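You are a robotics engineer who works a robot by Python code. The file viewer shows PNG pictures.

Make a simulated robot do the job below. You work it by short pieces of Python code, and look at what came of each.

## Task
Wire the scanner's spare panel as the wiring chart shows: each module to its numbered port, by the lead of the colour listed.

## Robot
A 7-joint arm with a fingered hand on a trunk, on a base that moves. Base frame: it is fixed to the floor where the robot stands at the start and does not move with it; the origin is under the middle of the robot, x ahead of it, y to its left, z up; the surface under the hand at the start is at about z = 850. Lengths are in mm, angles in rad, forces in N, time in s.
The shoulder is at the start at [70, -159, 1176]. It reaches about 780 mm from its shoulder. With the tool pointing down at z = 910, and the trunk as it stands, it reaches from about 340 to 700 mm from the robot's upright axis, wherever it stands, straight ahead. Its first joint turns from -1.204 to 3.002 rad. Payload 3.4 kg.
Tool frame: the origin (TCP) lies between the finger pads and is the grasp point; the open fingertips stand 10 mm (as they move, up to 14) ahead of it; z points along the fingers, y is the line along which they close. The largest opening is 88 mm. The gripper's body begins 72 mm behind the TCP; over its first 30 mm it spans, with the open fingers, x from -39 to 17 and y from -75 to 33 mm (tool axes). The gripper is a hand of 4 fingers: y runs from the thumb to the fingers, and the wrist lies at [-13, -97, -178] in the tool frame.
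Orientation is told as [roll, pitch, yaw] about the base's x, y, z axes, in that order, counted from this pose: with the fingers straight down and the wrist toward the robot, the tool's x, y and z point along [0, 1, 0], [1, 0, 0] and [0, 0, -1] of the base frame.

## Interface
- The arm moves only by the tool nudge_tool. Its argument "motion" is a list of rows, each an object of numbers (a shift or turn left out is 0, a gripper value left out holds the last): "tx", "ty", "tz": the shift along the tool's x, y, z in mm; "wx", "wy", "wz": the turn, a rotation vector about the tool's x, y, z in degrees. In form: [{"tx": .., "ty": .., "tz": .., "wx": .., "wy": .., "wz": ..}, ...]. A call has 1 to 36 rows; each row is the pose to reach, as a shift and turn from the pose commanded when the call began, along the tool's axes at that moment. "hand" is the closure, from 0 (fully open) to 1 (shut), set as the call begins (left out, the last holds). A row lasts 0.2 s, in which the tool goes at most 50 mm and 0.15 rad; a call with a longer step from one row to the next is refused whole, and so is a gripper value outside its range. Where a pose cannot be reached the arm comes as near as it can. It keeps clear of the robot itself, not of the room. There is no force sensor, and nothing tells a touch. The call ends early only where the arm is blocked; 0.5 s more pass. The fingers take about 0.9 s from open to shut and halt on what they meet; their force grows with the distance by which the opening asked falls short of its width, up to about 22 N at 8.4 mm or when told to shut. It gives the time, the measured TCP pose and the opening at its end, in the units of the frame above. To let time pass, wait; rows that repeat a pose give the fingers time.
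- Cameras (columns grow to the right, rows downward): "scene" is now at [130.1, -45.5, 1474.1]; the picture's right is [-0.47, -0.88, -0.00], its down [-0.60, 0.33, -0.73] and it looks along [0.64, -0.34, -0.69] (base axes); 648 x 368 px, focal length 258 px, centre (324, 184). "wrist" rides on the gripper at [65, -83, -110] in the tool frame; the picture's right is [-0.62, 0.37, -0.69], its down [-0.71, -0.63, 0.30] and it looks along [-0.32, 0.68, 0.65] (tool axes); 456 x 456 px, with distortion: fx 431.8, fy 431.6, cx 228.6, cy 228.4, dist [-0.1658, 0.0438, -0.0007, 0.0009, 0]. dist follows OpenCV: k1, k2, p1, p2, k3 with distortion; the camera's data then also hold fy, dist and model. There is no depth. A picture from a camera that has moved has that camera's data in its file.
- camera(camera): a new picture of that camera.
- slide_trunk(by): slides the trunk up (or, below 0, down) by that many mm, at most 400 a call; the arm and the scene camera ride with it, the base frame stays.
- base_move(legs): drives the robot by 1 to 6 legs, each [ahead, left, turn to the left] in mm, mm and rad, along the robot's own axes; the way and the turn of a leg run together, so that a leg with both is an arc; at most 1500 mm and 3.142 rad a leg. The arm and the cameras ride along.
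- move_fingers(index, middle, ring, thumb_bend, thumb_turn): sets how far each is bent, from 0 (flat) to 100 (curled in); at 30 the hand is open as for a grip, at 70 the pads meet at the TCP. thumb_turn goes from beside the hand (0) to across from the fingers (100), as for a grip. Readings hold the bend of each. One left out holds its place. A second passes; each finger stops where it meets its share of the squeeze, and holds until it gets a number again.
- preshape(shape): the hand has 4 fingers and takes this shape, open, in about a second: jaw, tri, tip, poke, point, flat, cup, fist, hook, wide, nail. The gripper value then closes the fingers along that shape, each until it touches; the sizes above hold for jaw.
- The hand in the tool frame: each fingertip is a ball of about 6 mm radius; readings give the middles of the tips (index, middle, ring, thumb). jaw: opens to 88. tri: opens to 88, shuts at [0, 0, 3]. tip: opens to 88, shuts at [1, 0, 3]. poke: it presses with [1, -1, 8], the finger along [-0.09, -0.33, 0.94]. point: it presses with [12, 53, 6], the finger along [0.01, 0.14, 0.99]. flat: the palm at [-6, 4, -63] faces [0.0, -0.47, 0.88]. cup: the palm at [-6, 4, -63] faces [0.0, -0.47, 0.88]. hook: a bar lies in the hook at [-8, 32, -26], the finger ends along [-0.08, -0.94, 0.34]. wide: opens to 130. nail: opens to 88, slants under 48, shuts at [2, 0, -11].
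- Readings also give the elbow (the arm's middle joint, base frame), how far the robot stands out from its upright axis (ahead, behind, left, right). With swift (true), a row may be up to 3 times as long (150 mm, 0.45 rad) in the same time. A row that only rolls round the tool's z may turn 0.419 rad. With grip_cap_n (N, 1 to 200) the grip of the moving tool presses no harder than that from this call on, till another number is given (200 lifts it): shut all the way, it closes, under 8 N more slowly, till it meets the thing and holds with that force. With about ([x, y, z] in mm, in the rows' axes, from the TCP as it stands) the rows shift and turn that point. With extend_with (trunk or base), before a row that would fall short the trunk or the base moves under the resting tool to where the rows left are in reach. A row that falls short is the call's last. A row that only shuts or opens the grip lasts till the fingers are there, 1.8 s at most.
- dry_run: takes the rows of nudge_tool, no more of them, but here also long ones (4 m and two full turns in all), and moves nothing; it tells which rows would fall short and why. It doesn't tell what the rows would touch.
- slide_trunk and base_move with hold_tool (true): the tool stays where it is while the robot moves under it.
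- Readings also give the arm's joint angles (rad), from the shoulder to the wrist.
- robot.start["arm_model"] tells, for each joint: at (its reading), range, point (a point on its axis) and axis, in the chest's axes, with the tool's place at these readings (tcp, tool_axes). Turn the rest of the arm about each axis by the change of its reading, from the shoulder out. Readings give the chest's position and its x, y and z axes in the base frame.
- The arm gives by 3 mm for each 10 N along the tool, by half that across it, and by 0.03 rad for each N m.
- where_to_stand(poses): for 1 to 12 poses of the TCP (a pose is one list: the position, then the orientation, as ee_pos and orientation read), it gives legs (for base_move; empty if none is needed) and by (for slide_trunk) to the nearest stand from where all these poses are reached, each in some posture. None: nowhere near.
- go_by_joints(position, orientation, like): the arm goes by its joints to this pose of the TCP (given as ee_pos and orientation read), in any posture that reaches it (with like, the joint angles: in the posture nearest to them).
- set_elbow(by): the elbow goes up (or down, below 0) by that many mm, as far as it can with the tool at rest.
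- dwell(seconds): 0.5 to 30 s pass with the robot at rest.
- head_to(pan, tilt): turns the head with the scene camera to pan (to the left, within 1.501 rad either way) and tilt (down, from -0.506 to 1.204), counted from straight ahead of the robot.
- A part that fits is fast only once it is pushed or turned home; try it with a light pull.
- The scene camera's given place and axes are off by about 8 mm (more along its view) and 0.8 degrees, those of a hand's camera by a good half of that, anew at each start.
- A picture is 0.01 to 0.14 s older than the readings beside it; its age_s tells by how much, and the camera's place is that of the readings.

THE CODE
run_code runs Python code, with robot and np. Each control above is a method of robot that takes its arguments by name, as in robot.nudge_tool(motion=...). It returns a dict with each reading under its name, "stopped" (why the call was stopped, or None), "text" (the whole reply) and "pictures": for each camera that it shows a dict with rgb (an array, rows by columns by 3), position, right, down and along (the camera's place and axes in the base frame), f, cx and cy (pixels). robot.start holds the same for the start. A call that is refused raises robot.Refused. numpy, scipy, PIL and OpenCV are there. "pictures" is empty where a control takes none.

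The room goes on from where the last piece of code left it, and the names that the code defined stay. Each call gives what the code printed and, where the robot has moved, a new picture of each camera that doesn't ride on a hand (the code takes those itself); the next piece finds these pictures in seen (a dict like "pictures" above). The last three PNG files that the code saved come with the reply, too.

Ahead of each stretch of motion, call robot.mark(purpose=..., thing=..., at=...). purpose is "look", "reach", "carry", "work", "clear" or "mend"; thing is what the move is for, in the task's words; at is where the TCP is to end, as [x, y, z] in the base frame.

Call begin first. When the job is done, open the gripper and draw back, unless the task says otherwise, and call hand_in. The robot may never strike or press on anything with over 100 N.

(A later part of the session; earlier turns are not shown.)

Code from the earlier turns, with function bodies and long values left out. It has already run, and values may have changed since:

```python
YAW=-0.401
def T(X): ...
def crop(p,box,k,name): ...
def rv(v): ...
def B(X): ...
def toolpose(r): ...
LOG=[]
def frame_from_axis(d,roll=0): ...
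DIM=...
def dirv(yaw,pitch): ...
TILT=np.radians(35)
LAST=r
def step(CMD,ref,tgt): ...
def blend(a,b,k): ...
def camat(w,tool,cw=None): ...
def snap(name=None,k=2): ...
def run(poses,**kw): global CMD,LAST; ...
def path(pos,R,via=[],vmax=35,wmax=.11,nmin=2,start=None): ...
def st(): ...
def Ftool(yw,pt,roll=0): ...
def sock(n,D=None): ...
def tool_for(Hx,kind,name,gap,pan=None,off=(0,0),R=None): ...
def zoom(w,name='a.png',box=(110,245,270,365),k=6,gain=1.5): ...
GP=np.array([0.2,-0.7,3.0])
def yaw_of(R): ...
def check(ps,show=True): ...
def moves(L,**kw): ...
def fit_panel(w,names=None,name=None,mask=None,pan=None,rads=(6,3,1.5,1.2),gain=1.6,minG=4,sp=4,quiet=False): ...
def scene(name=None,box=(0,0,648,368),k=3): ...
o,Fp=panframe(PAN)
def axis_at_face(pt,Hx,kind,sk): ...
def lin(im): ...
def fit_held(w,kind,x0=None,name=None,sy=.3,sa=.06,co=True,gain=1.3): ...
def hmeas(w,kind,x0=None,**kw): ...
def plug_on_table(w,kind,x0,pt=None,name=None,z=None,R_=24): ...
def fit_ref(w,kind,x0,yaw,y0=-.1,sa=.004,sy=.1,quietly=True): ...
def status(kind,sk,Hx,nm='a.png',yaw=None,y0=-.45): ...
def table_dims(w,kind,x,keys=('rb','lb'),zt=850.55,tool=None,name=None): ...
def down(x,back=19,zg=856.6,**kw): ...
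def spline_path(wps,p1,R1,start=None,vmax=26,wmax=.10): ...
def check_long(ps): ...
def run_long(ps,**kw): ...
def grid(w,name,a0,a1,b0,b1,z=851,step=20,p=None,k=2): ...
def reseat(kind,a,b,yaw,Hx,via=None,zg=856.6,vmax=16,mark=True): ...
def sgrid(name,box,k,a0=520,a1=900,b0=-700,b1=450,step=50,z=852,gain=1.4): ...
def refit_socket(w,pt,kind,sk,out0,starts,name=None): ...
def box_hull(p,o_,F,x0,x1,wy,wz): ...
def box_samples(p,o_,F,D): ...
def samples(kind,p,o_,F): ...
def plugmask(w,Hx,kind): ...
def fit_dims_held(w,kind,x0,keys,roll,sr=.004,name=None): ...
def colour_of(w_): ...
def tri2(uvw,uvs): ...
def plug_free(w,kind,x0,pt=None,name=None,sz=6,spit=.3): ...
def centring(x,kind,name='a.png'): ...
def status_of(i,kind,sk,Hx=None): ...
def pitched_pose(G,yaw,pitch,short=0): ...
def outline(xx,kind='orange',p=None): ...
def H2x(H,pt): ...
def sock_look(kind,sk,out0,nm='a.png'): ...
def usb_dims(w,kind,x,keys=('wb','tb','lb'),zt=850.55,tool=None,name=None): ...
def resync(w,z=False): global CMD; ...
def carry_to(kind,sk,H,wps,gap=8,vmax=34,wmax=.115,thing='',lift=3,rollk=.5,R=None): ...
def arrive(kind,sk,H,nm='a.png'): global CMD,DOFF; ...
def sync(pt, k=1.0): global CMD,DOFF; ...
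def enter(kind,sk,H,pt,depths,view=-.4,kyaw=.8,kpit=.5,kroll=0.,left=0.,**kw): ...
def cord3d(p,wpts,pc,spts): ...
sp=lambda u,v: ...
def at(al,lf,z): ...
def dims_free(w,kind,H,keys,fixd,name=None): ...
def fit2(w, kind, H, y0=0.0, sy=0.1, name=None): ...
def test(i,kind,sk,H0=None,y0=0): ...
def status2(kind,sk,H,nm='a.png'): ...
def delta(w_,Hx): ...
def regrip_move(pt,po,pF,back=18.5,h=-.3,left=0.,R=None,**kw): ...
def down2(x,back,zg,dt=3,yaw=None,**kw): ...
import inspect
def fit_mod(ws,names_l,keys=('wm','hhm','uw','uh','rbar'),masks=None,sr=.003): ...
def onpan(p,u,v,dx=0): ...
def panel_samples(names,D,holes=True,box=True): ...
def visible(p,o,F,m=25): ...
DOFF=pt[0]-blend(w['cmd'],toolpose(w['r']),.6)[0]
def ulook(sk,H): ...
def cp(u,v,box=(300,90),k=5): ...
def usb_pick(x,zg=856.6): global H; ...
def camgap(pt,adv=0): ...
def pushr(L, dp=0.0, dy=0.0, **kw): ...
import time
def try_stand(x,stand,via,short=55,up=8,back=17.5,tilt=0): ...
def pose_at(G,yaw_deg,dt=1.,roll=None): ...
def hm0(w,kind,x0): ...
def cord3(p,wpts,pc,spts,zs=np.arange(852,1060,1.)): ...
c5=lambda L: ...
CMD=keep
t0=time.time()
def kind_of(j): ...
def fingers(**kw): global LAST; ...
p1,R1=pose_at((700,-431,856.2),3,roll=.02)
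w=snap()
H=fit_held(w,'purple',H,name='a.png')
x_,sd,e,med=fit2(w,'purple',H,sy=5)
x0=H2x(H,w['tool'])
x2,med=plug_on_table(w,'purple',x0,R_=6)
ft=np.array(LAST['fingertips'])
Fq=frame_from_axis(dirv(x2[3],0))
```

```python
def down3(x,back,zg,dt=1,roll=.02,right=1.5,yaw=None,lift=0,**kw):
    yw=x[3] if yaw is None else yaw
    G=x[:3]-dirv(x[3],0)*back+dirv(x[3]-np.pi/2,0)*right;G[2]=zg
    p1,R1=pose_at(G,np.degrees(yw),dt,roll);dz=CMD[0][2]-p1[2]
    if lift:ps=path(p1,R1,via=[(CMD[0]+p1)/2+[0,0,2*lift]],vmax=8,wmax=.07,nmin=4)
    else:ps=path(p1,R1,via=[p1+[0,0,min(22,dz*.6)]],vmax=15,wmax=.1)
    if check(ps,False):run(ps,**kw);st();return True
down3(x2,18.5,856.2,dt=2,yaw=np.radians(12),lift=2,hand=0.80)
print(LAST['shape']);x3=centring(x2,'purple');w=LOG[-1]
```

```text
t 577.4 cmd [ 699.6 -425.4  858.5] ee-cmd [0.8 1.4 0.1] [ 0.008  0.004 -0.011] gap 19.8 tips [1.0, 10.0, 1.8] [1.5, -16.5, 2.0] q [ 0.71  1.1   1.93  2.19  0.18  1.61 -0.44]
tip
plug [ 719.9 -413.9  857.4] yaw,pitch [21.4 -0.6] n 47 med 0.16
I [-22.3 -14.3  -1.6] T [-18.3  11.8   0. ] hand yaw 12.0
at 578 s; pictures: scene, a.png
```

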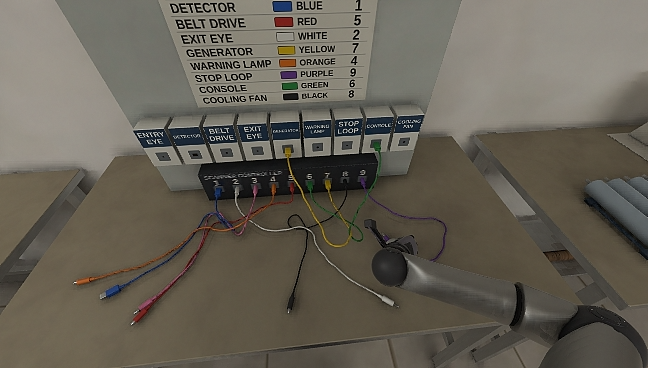

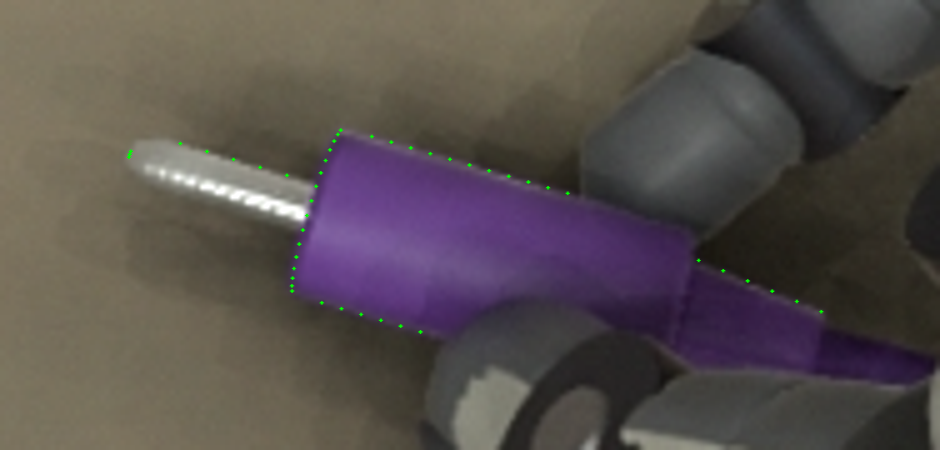

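```python
c0,R0=CMD;Rn=rv([0,0,np.radians(7)])@R0;Gp=c0+R0@GP
pn=Gp+dirv(YAW+x3[3],0)*1.6-Rn@GP+[0,0,-.3]
run(path(pn,Rn,vmax=8,wmax=.07,nmin=2))
run([CMD]*2,hand=0.935);st();w=snap();zoom(w,'a.png',k=5)
H=hm0(w,'purple',np.r_[GP+[0,-2,0]+Ftool(0,TILT+.03)[:,0]*19,0,TILT+.03])
```

```text
t 580.2 cmd [ 701.2 -425.   858.2] ee-cmd [0.1 1.1 1.1] [ 0.705 -0.237 -1.708] gap 9.4 tips [2.1, 6.1, 2.2] [1.9, -11.9, 1.5] q [ 0.71  1.17  1.91  2.21  0.17  1.47 -0.5 ]
t 580.2 SUM 2.95 diff 16.56 span 20.2 mid [-19.8  -0.6   1.8] ang [-6.8 -1. ] I [0.8 8.7 3.7] T [  0.6 -11.5   2.3]
at 580 s; pictures: scene, a.png
```

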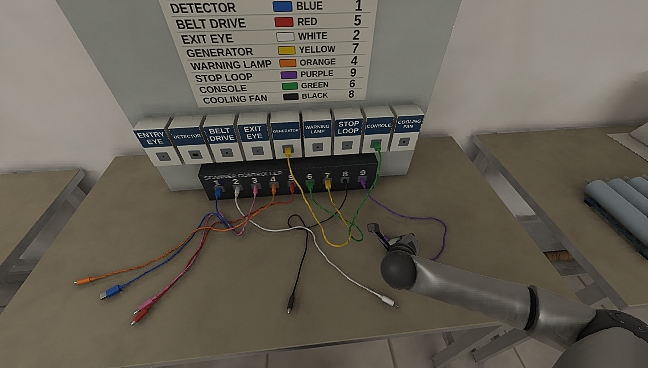

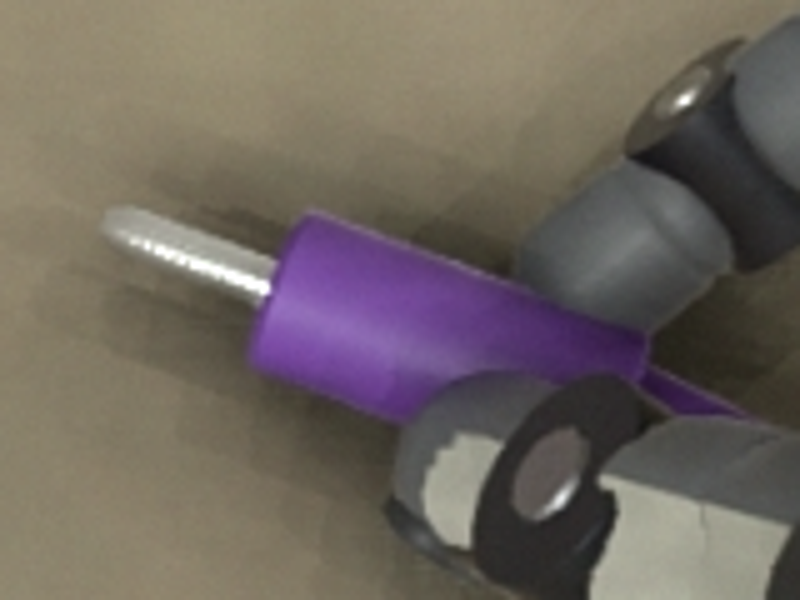

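```python
import dis
used={}
def walk(co,name):
    for ins in dis.get_instructions(co):
        if ins.opname=='LOAD_GLOBAL' and ins.argval in globals() and not callable(globals()[ins.argval]) and not inspect.ismodule(globals()[ins.argval]):used.setdefault(ins.argval,set()).add(name)
    for c_ in co.co_consts:
        if inspect.iscode(c_):walk(c_,name)
for k_,v_ in list(globals().items()):
    if inspect.isfunction(v_) and v_.__globals__ is globals():walk(v_.__code__,k_)
print({k_:sorted(v_)[:4] for k_,v_ in used.items()})
```

```text
{'YAW': ['B', 'T', 'base_to', 'carry_to'], 'JP': ['f_', 'fk'], 'JA': ['f_', 'fk'], 'Q0': ['f_', 'fk'], 'AM': ['f_', 'fk'], 'R0': ['R2o', 'o2R'], 'QR': ['check', 'feas', 'ik', 'sols'], 'rng': ['sols'], 'obs': ['add', 'res', 'res2'], 'free': ['pts'], 'robot': ['approach', 'base_to', 'check', 'check_long'], 'LAST': ['base_now', 'base_to', 'check', 'cur'], 'CMD': ['approach', 'arrive', 'base_to', 'carry'], 'LOG': ['axis_at_face', 'cur', 'f', 'reseat'], 'RT': ['H2x', 'cmp', 'fit_mod', 'fit_panel'], 'MR': ['camat', 'camtool'], 'MP': ['camat', 'camtool'], 'FT': ['ftres'], 'DIM': ['axis_at_face', 'dims_free', 'f', 'fit2'], 'CW': ['camat', 'joint', 'mk_view'], 'n0': ['res2'], 'pics': ['res2'], 'ZP': ['fit_on_table'], 'I3': ['_bi', 'balls', 'colour_of', 'delta'], 'TILT': ['Hstd', 'carry_path', 'colour_of', 'down2'], 'BK': ['fit_held'], 'ROLL': ['carry_to', 'down2', 'fit_held', 'pick_pose'], 'Y0': ['fit_held', 'fit_in'], 'PD': ['collect', 'fit_mod', 'fit_panel', 'fit_panel_near'], 'D0': ['fn'], 'keys': ['fn'], 'PAN': ['carry', 'collect', 'fit_in', 'fit_panel'], 'GP': ['Hstd', 'colour_of', 'down2', 'pick_pose'], 'F': ['mkv'], 'hole': ['mkv'], 'pk': ['joint'], 'o': ['axis_at_face', 'bottom_edge', 'camgap', 'f'], 'Fp': ['arrive', 'axis_at_face', 'bottom_edge',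 'camgap'], 'CH': ['feas'], 'ZG': ['descend'], 'UP': ['tips_y'], 'DOFF': ['fit_panel_near'], 'CS': ['scene'], 'H': ['quick', 'usb_pick'], 'ZPK': ['find', 'plug_on_table'], 'TPL': ['_bi'], 'VW': ['enter', 'mv'], 'UW': ['mv'], 'p': ['tri2'], 'pc': ['tri2'], 'G': ['at'], 'Fq': ['at'], 'x': ['at'], 'PK': ['_ps', '_ps2', '_vis'], 'used': ['walk']}
at 580 s; pictures: none, as the robot has not moved
```

```python
R0=np.array([[0,1,0],[1,0,0],[0,0,-1.]]).T
w['tool']=blend(CMD,toolpose(LAST),.4);st()
H=fit_held(w,'purple',H,name='a.png')
x_,sd,e,med=fit2(w,'purple',H);print(x_.round(2),np.degrees([x_[3],x_[4]-TILT]).round(1),e.round(1),med)
def sheet2(js,name,box=(130,250,290,400),k=3,n=4):
    ims=[LOG[j]['rgb'][box[1]:box[3],box[0]:box[2]] for j in js]
    while len(ims)%n:ims.append(ims[0]*0)
    im=np.concatenate([np.concatenate(ims[i:i+n],1) for i in range(0,len(ims),n)],0);im=np.clip(im*1.35,0,255).astype(np.uint8);crop({'rgb':im},(0,0,im.shape[1],im.shape[0]),k,name)
sheet2([21,23,59,60,95,96,159,160,280,281,284,len(LOG)-1],'n.png')
```

```text
t 580.2 cmd [ 701.2 -425.   858.2] ee-cmd [0.1 1.1 1.1] [ 0.007 -0.004 -0.008] gap 9.4 tips [2.1, 6.1, 2.2] [1.9, -11.9, 1.5] q [ 0.71  1.17  1.91  2.21  0.17  1.47 -0.5 ]
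held [16.87 -5.24 14.55] yaw,pitch(,roll) [-9.6 -5.4] mid in plug [-20.1  -0.5   2.1] span 20.2 n 41 med 0.25
[16.63 -4.85 15.23 -0.17  0.52  6.11 26.22 14.    1.71] [-9.6 -5.4] [-20.2  -0.    2.8] 0.1875355426904623
at 580 s; pictures: a.png, n.png
```

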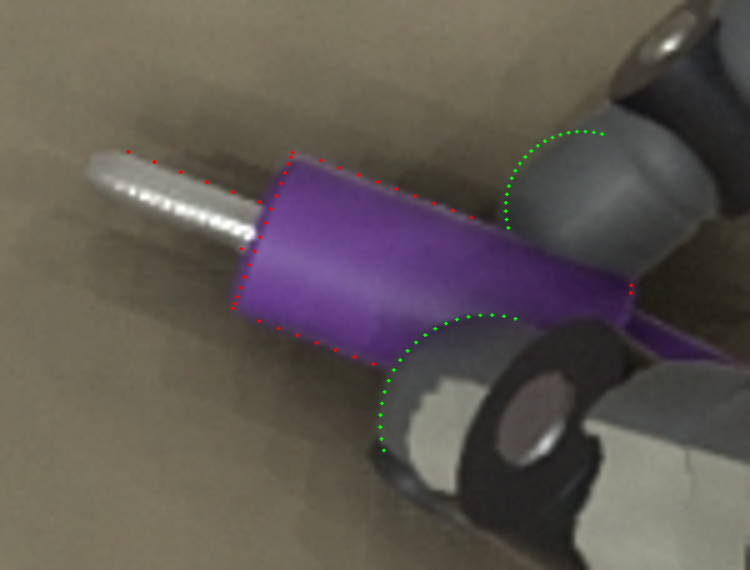

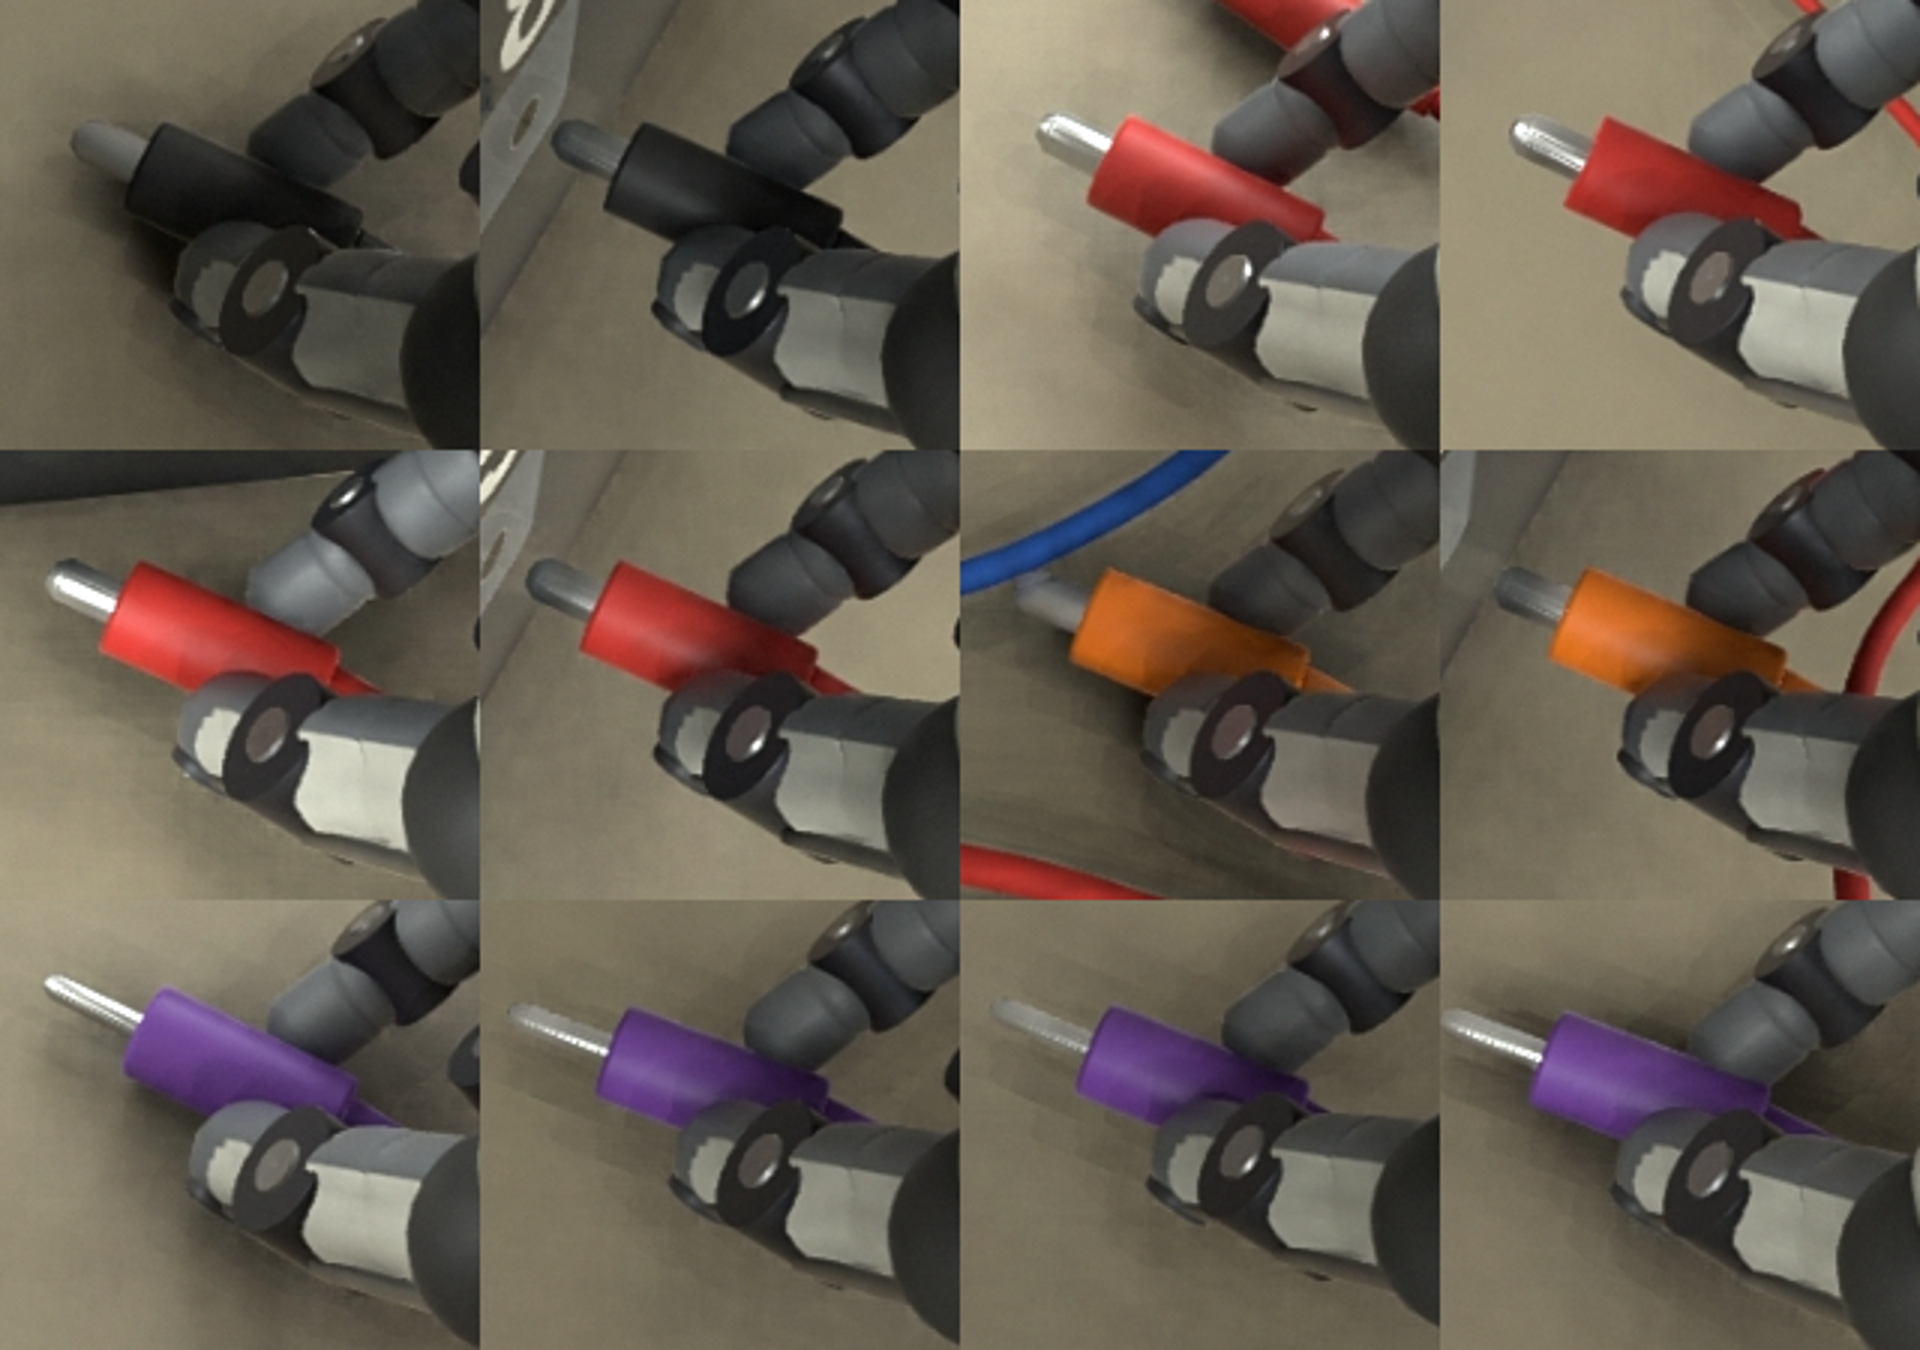

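```python
p1,R1=pose_at((708,-422,880),17,2,.03)
robot.mark(purpose='carry',thing='purple lead to STOP LOOP module',at=tool_for(H,'purple','m7',-14)[0].tolist())
run([(CMD[0]+[0,0,5],CMD[1]),(p1,R1)]);st();w=snap();zoom(w,'a.png',k=5)
```

```text
t 581.3 cmd [ 706.3 -423.3  882.3] ee-cmd [ 0.7  1.1 -0.1] [ 0.006  0.01  -0.012] gap 10.3 tips [1.7, 7.2, 2.8] [1.0, -12.8, 1.6] q [ 0.77  1.16  1.94  2.23  0.26  1.55 -0.52]
at 581 s; pictures: scene, a.png
```

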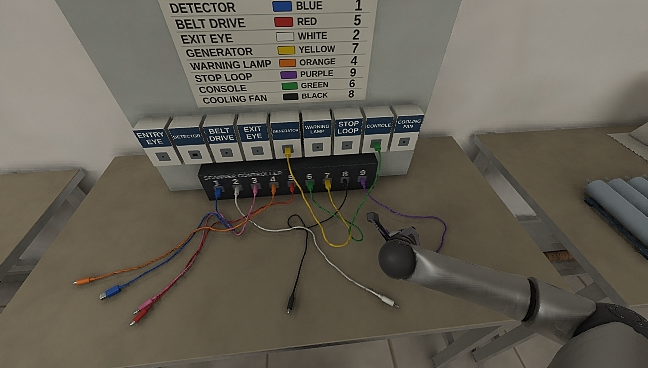

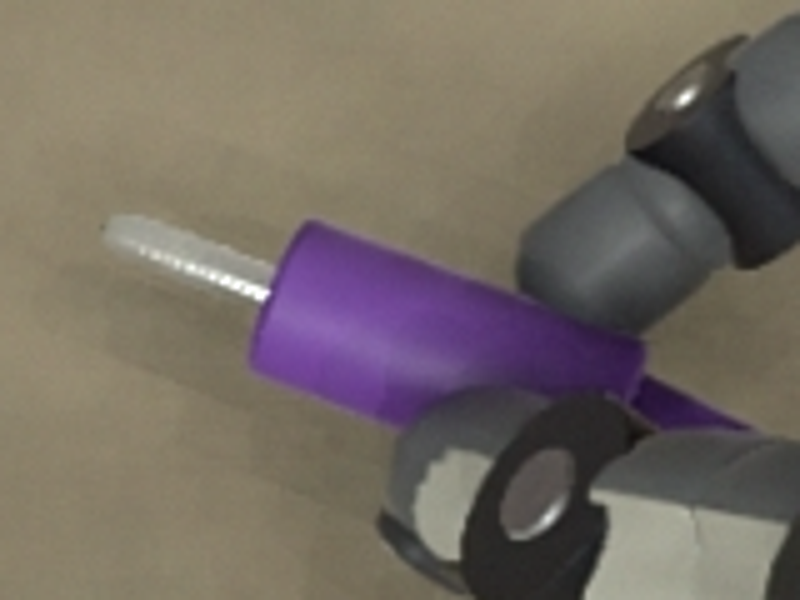

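```python
H=hm0(w,'purple',np.r_[GP+[0,-2,0]+Ftool(0,TILT+.03)@[19.5,0,-2],-.06,TILT+.03])
x_,sd,e,med=fit2(w,'purple',H,name='n.png');print(x_.round(2),np.degrees([x_[3],x_[4]-TILT]).round(1),e.round(1),med)
```

```text
t 581.3 SUM 3.49 diff 17.75 span 21.5 mid [-20.5  -0.    3.3] ang [-0.9  7.2] I [0.8 8.8 3.7] T [  0.6 -12.8   2.2]
[14.32 -3.05 18.32 -0.05  0.7   5.88 25.97 14.09  1.8 ] [-2.9  5. ] [-20.4  -0.    3. ] 0.10450876878615795
at 581 s; pictures: n.png
```

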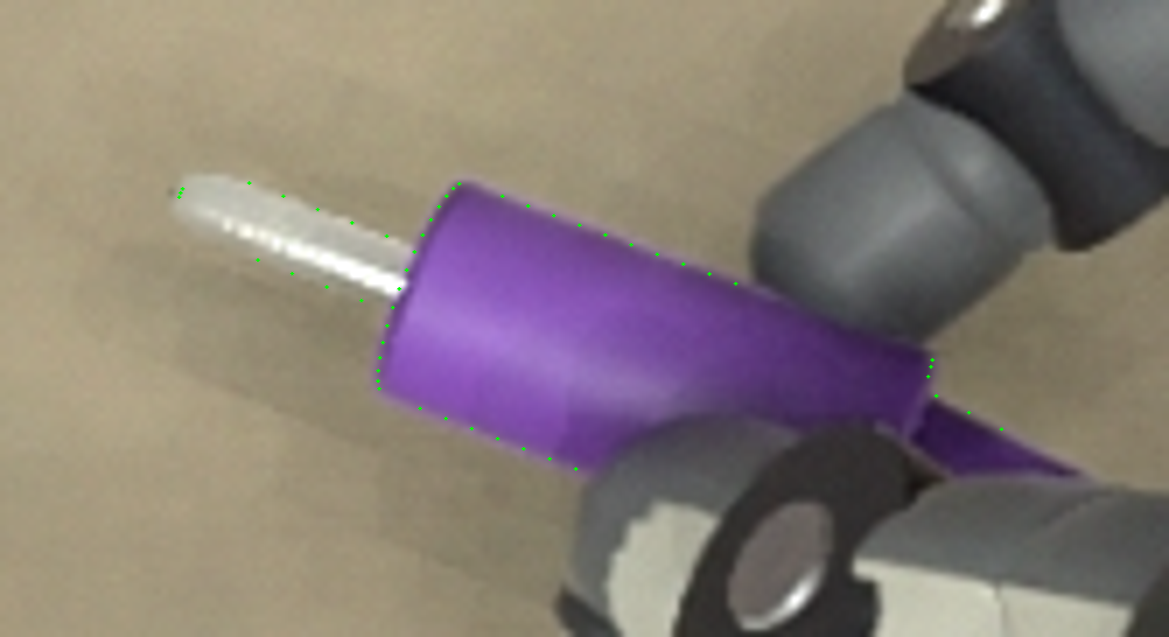

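```python
Hc=(H+x_[:5])/2;Hc[4]=TILT+np.radians(3);Hc[3]=np.radians(-2.5)
ps=carry_to('purple','m7',Hc,[(718,-413,932,15),(738,-392,1000,14),(775,-356,1035,10),(820,-333,1039,3)],gap=7,vmax=34,wmax=.12,lift=0)
if check(ps):
    run(ps);w=snap();st();zoom(w,'a.png',k=5)
```

```text
11 rows; every row is in reach | model end q [ 1.41  0.45  1.86  1.45  0.52  1.92 -0.58] margin 0.03
t 585.0 cmd [ 862.  -329.9 1039.4] ee-cmd [ 0.6 -1.4 -1.1] [ 0.006  0.001 -0.011] gap 5.9 tips [1.1, 7.1, 4.3] [1.3, -12.9, 3.0] q [ 1.6   0.48  1.59  1.45  0.76  1.83 -0.43]
at 585 s; pictures: scene, a.png
```

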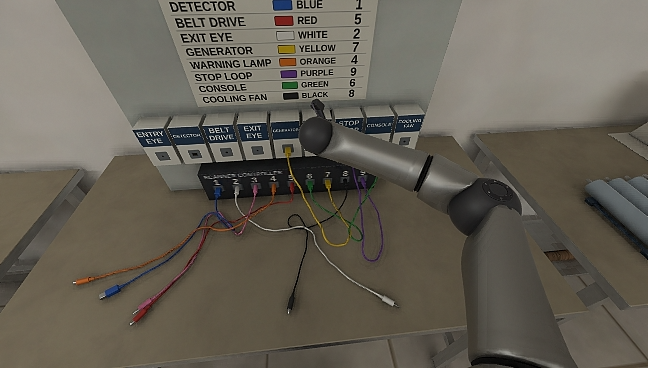

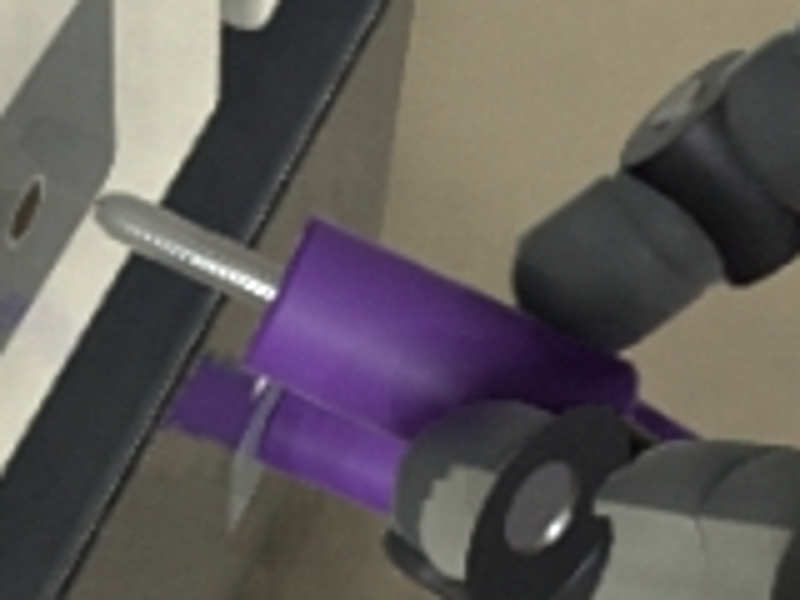

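```python
def status3(w,kind,sk,H,first=False,nm='n.png'):
    global DOFF
    x,uI,uT,e,a,b=hmeas(w,kind,H)
    if first:
        pt=fit_panel(w,mask=plugmask(w,x,kind),rads=(9,6,3,1.5,1.2),quiet=True);DOFF=pt[0]-blend(w['cmd'],toolpose(w['r']),.6)[0]
    else:
        keep=w['tool'];t0=blend(w['cmd'],toolpose(w['r']),.8);w['tool']=(t0[0]+DOFF,keep[1]);best=None
        for rads in ((5,3,1.5,1.2),(2.5,1.5,1.2)):
            pt=fit_panel(w,mask=plugmask(w,x,kind),rads=rads,minG=3,sp=2,quiet=True)
            if best is None or w['pn'][1]<best[1][1]:best=(pt,w['pn'])
        w['tool']=keep;pt,w['pn']=best;w['ptool']=pt
    x_,sd,e2,med=fit2(w,kind,x,name=nm);r1=axis_at_face(pt,x,kind,sk);r2=axis_at_face(pt,x_[:5],kind,sk);rb=x_[5]
    v1=r1[1]-(-1.0+5.2*(rb-DIM[kind]['rb']));v2=r2[1]-(-.3-6.5*(rb-5.82))
    print('t',w['r']['t'],'SUM %.2f span %.1f back %.1f'%(uI+uT,a[1]-b[1],-e[0]),'Iy %.1f Ty %.1f'%(a[1],b[1]),'| lag',(Fp.T@(pt[0]-w['cmd'][0])).round(1),'panel',w['pn'])
    print('  held: depth %.1f view %.2f perp %.2f'%r1[:3],r1[3].round(1),' fit2: depth %.1f view %.2f perp %.2f'%r2[:3],r2[3].round(1),'rb %.2f med %.2f'%(rb,med),'-> view %.2f (%.2f %.2f)'%((v1+v2)/2,v1,v2))
    print('  mid vs axis',(Fp.T@(pt[0]+pt[1]@(a+b)/2-o)-sock(sk)).round(1),'in hand',np.degrees([x[3],x[4]-TILT]).round(1),'cam',r1[4].round())
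    return x,pt,(r1[0],(v1+v2)/2,(r1[2]+r2[2])/2),x_[:5]
H,pt,est,H2=status3(w,'purple','m7',Hc,True)
```

```text
t 585.0 SUM 3.87 span 20.8 back 20.0 Iy 7.1 Ty -13.6 | lag [ 0.6 -1.8 -1.1] panel (173, 0.07)
  held: depth -6.7 view 5.19 perp 2.14 [ 1.8 10.5]  fit2: depth -6.8 view 5.75 perp 1.97 [ 2.4 10.5] rb 5.97 med 0.22 -> view 6.81 (6.62 7.00)
  mid vs axis [-40.9  -0.6   3.2] in hand [-5.5 -7.5] cam [-49.  74. 137.]
at 585 s; pictures: n.png
```

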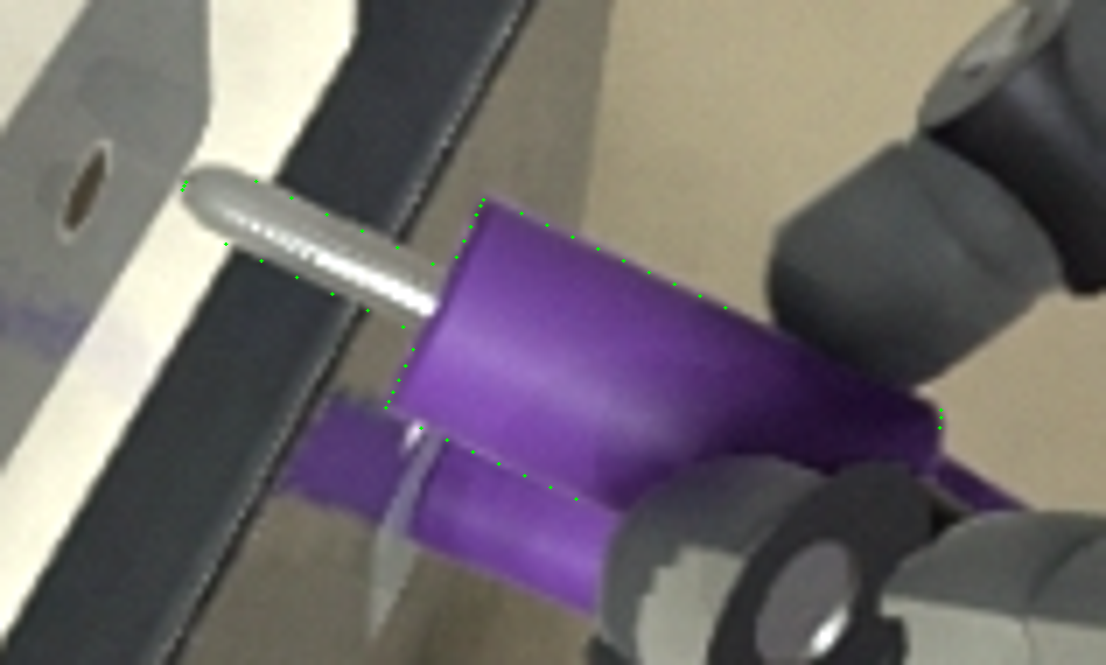

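```python
def aim_move(pt,Hx,kind,sk,gap,view=-1.2,perp=0.,kyaw=.5,kpit=.5,vmax=6,wmax=.05,nmin=2,dz=0.,**kw):
    Rr=Fp.T@pt[1]@Ftool(*Hx[3:]);d=Rr[:,0]
    R1=Fp@rv([0,kpit*d[2],-kyaw*d[1]])@Fp.T@pt[1]
    c=Fp.T@(camat(LOG[-1],pt)['position']-o)-sock(sk);v=c[1:]/np.linalg.norm(c[1:]);u=np.array([-v[1],v[0]])
    p1,R1=tool_for(Hx,kind,sk,gap,off=tuple(view*v+perp*u+[0,dz]),R=R1);tg=step(CMD,pt,(p1,R1))
    # keep the tip on a straight line while the hand turns
    tl=Hx[:3]+Ftool(*Hx[3:])[:,0]*DIM[kind]['lp'];t0=CMD[0]+CMD[1]@tl;t1=tg[0]+tg[1]@tl;dl=(t1-t0)@Fp[:,0]
    ps=path(t1,tg[1],via=[t1-Fp[:,0]*dl*.6],vmax=vmax,wmax=wmax,nmin=nmin,start=(t0,CMD[1]))
    ps=[(p_-R_@tl,R_) for p_,R_ in ps];print(len(ps),'rows, tip shift',(Fp.T@(t1-t0)).round(1))
    return run(ps,**kw)
Ha=(H+H2)/2
sync(pt,.6)
aim_move(pt,Ha,'purple','m7',1.8,view=-1.2,dz=-.8,kpit=.55,kyaw=.5,wmax=.06);w=snap();st()
```

```text
4 rows, tip shift [ 5.  -1.3 -7.6]
t 586.4 cmd [ 867.3 -331.6 1034.8] ee-cmd [ 2.4 -0.6 -1.1] [ 0.007 -0.002 -0.01 ] gap 7.8 tips [1.9, 6.5, 3.4] [1.3, -12.9, 3.0] q [ 1.61  0.42  1.6   1.31  0.83  1.84 -0.52]
at 586 s; pictures: scene
```

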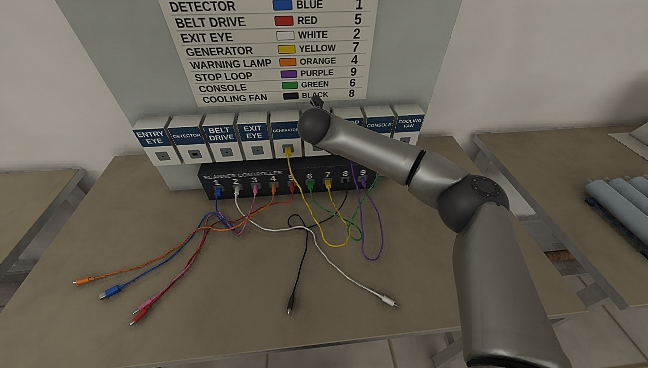

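```python
H,pt,est,H2=status3(w,'purple','m7',Ha);zoom(w,'a.png',k=6)
```

```text
t 586.4 SUM 4.05 span 20.6 back 20.2 Iy 7.2 Ty -13.4 | lag [ 1.3 -0.3 -1.1] panel (159, 0.08)
  held: depth -0.3 view -2.29 perp 0.42 [-1.1  6.5]  fit2: depth -0.3 view -2.13 perp 0.50 [-1.1  6.6] rb 5.95 med 0.25 -> view -0.88 (-0.77 -0.99)
  mid vs axis [-34.7  -0.9  -1.7] in hand [-3.6 -9.1] cam [-29.  74. 133.]
at 586 s; pictures: n.png, a.png
```

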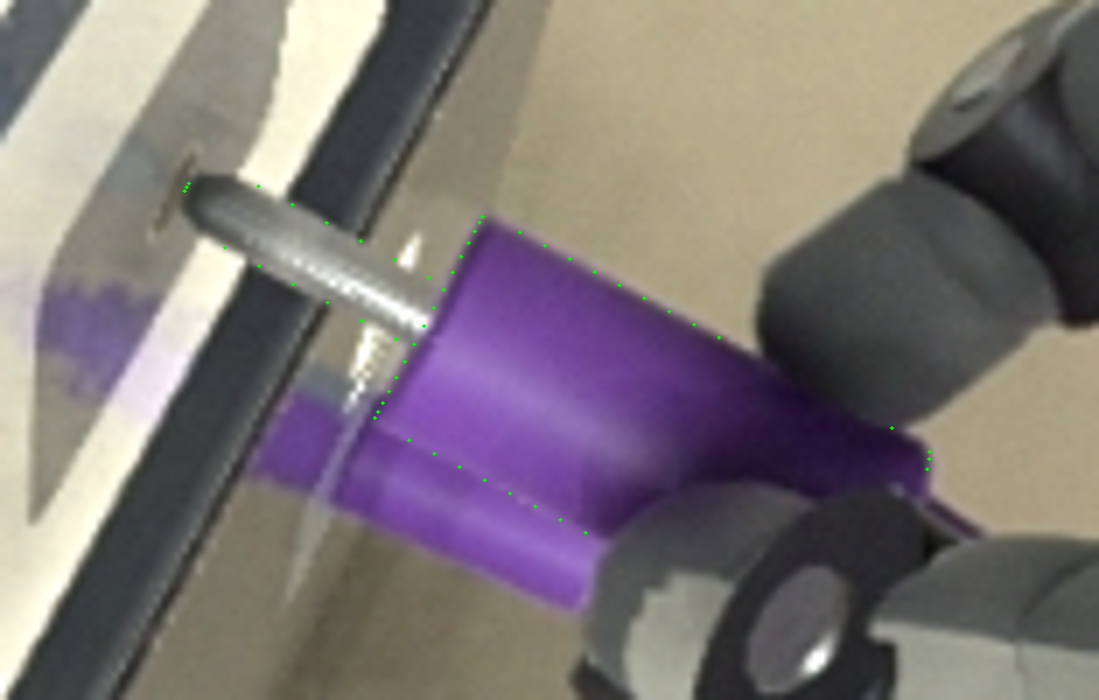

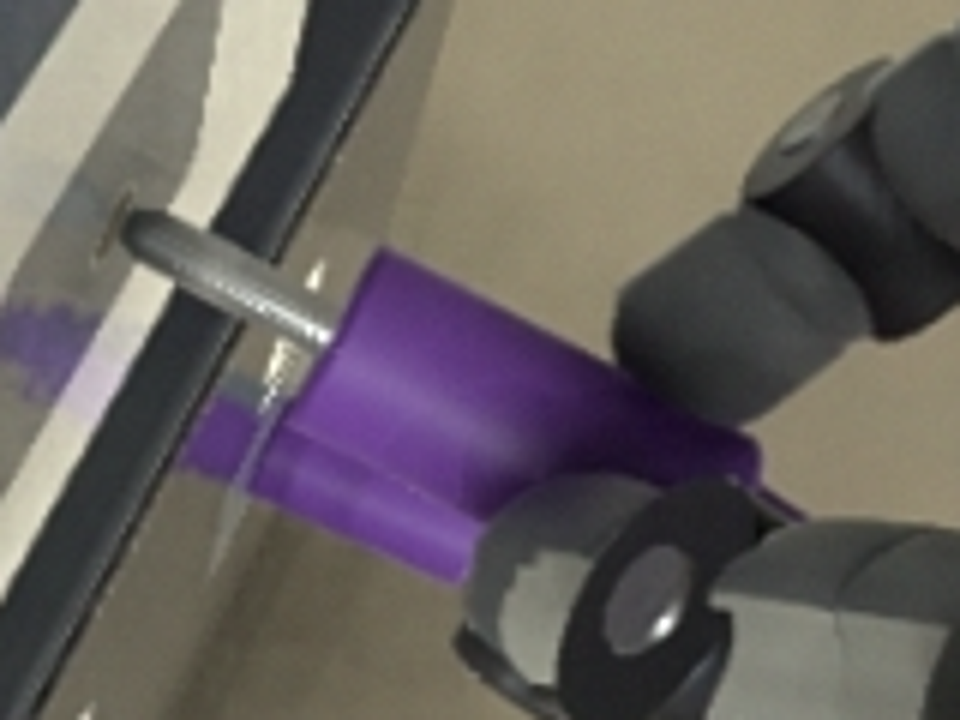

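```python
robot.mark(purpose='work',thing='purple plug into STOP LOOP socket',at=tool_for(H,'purple','m7',-14)[0].tolist())
moves([(1.2,.6,.2),(2.8,.6,.3)]);w=snap();st()
```

```text
t 587.3 cmd [ 870.1 -331.  1035.1] ee-cmd [ 0.9 -0.5 -1.5] [-0.001  0.009 -0.009] gap 7.8 tips [1.9, 6.5, 3.4] [1.3, -12.9, 3.0] q [ 1.61  0.4   1.6   1.29  0.83  1.84 -0.54]
at 587 s; pictures: scene
```

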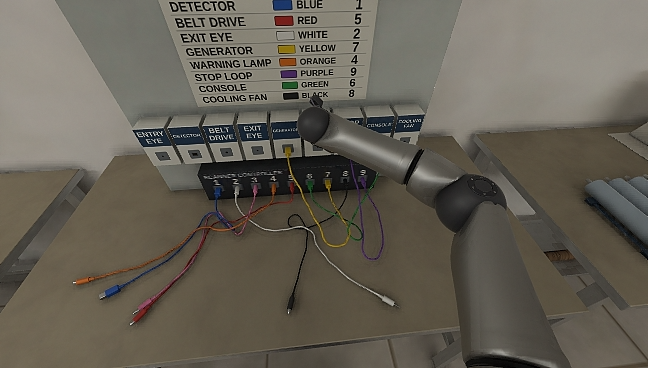

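```python
H,pt,est,H2=status3(w,'purple','m7',H);zoom(w,'a.png',k=6)
```

```text
t 587.3 SUM 4.48 span 20.6 back 19.9 Iy 7.2 Ty -13.4 | lag [ 0.7 -0.9 -1.2] panel (163, 0.07)
  held: depth 1.6 view -0.71 perp 0.61 [-0.2  9.4]  fit2: depth 1.5 view -0.38 perp 0.54 [0.4 9.8] rb 5.97 med 0.15 -> view 0.80 (0.73 0.87)
  mid vs axis [-32.5  -1.   -1.5] in hand [ -4.6 -12.6] cam [-25.  75. 133.]
at 587 s; pictures: n.png, a.png
```

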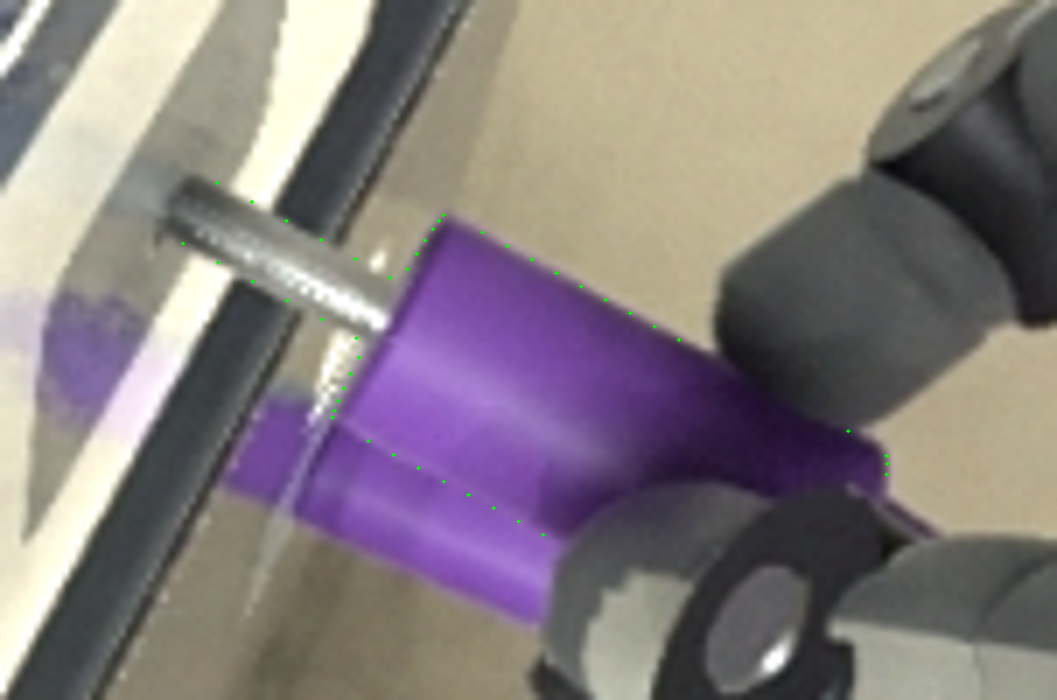

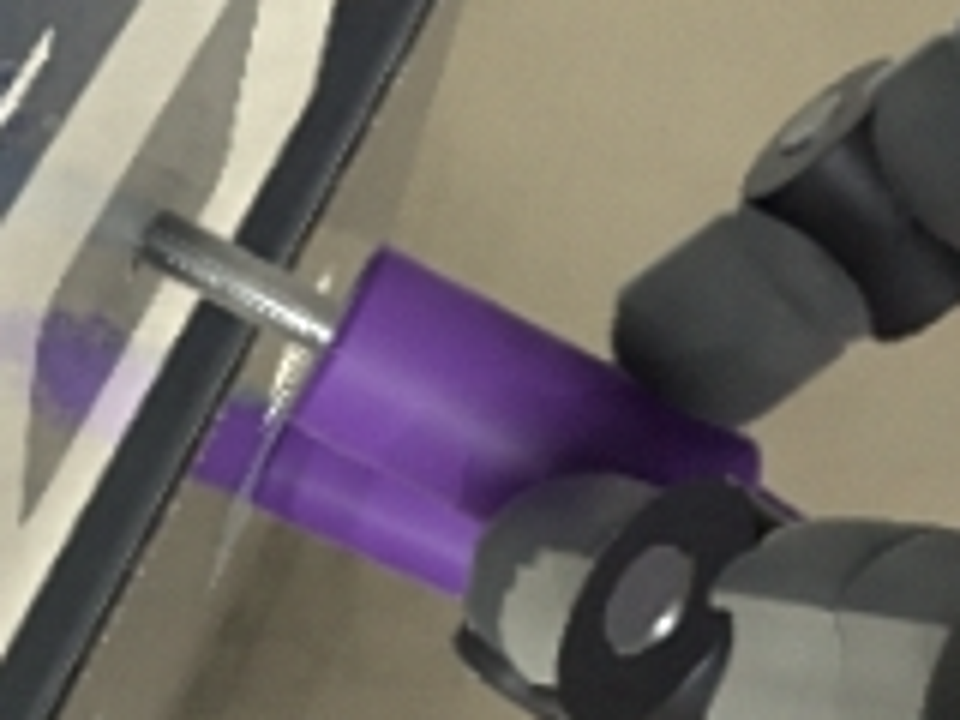

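```python
moves([(1.2,.3,1.6),(2.8,.5,2.9),(4.4,.6,3.5)]);w=snap();st()
```

```text
t 588.5 cmd [ 874.5 -330.4 1038.6] ee-cmd [ 1.5 -1.9 -0.4] [ 0.001  0.007 -0.012] gap 6.6 tips [0.8, 8.9, 3.5] [0.3, -10.0, 3.0] q [ 1.62  0.39  1.6   1.26  0.83  1.83 -0.55]
at 589 s; pictures: scene
```

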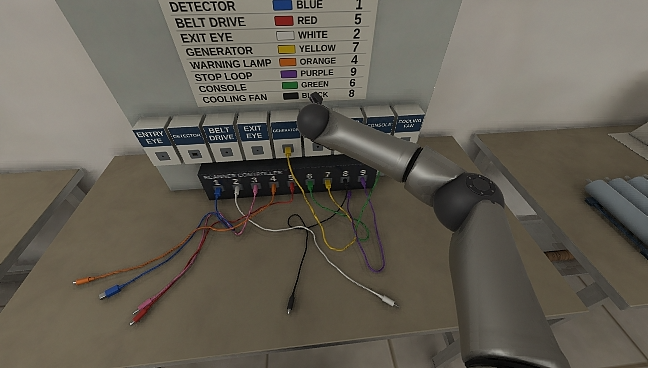

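```python
H[4]+=np.radians(4);H,pt,est,H2=status3(w,'purple','m7',H);zoom(w,'a.png',k=6)
```

```text
t 588.5 SUM 1.63 span 19.7 back 20.6 Iy 9.4 Ty -10.4 | lag [ 0.8 -1.4 -0.7] panel (163, 0.09)
  held: depth 5.7 view 1.94 perp -0.11 [8.9 1.6]  fit2: depth 5.4 view 3.53 perp -0.33 [10.8  3.9] rb 5.97 med 0.19 -> view 4.08 (3.34 4.82)
  mid vs axis [-28.5  -3.5   2.4] in hand [-13.5  -4.2] cam [-20.  74. 137.]
at 589 s; pictures: n.png, a.png
```

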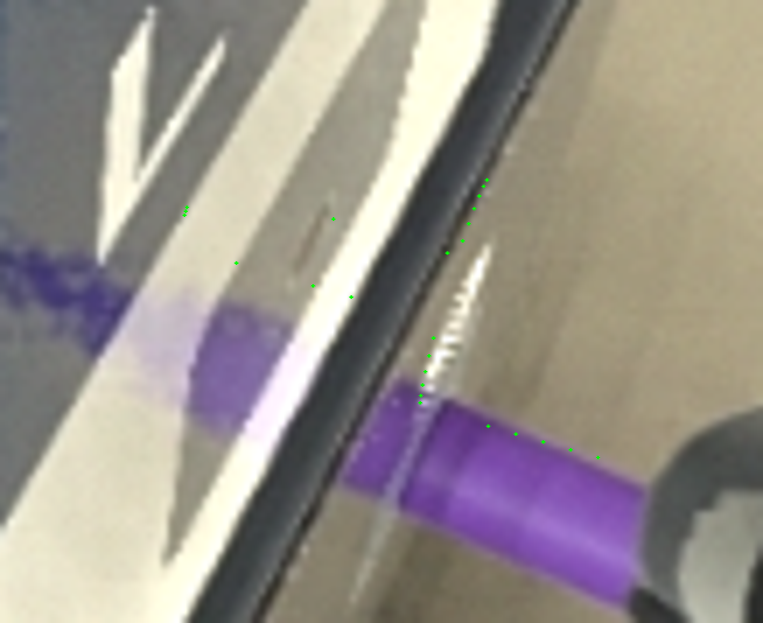

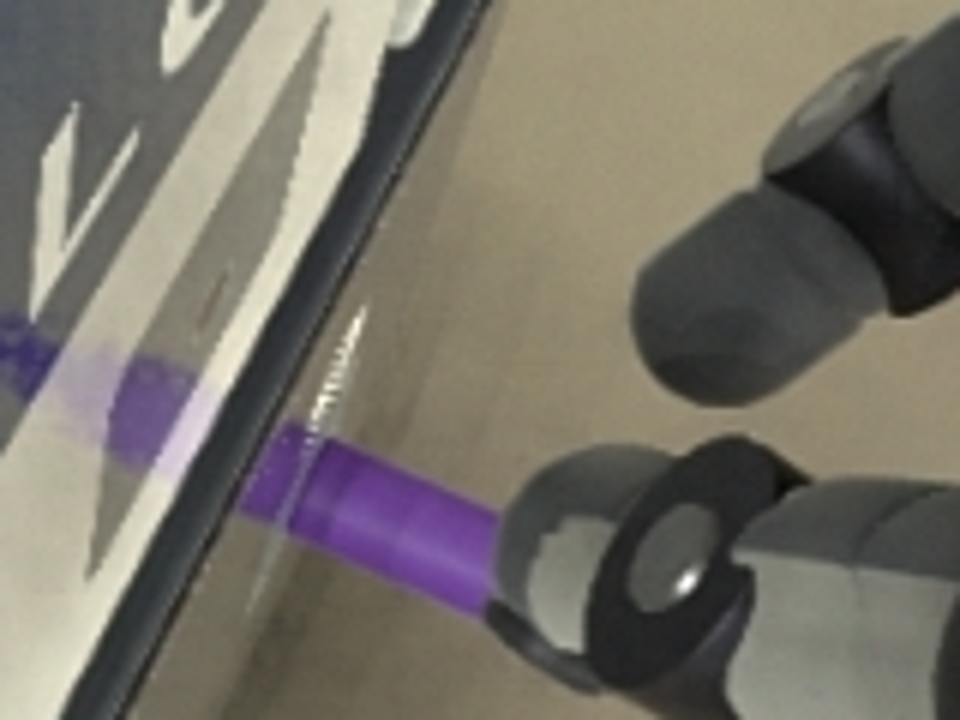

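```python
pc=scene('s.png',(270,130,430,290),8);w=snap('w.png')
```

```text
at 589 s; pictures: s.png, w.png
```

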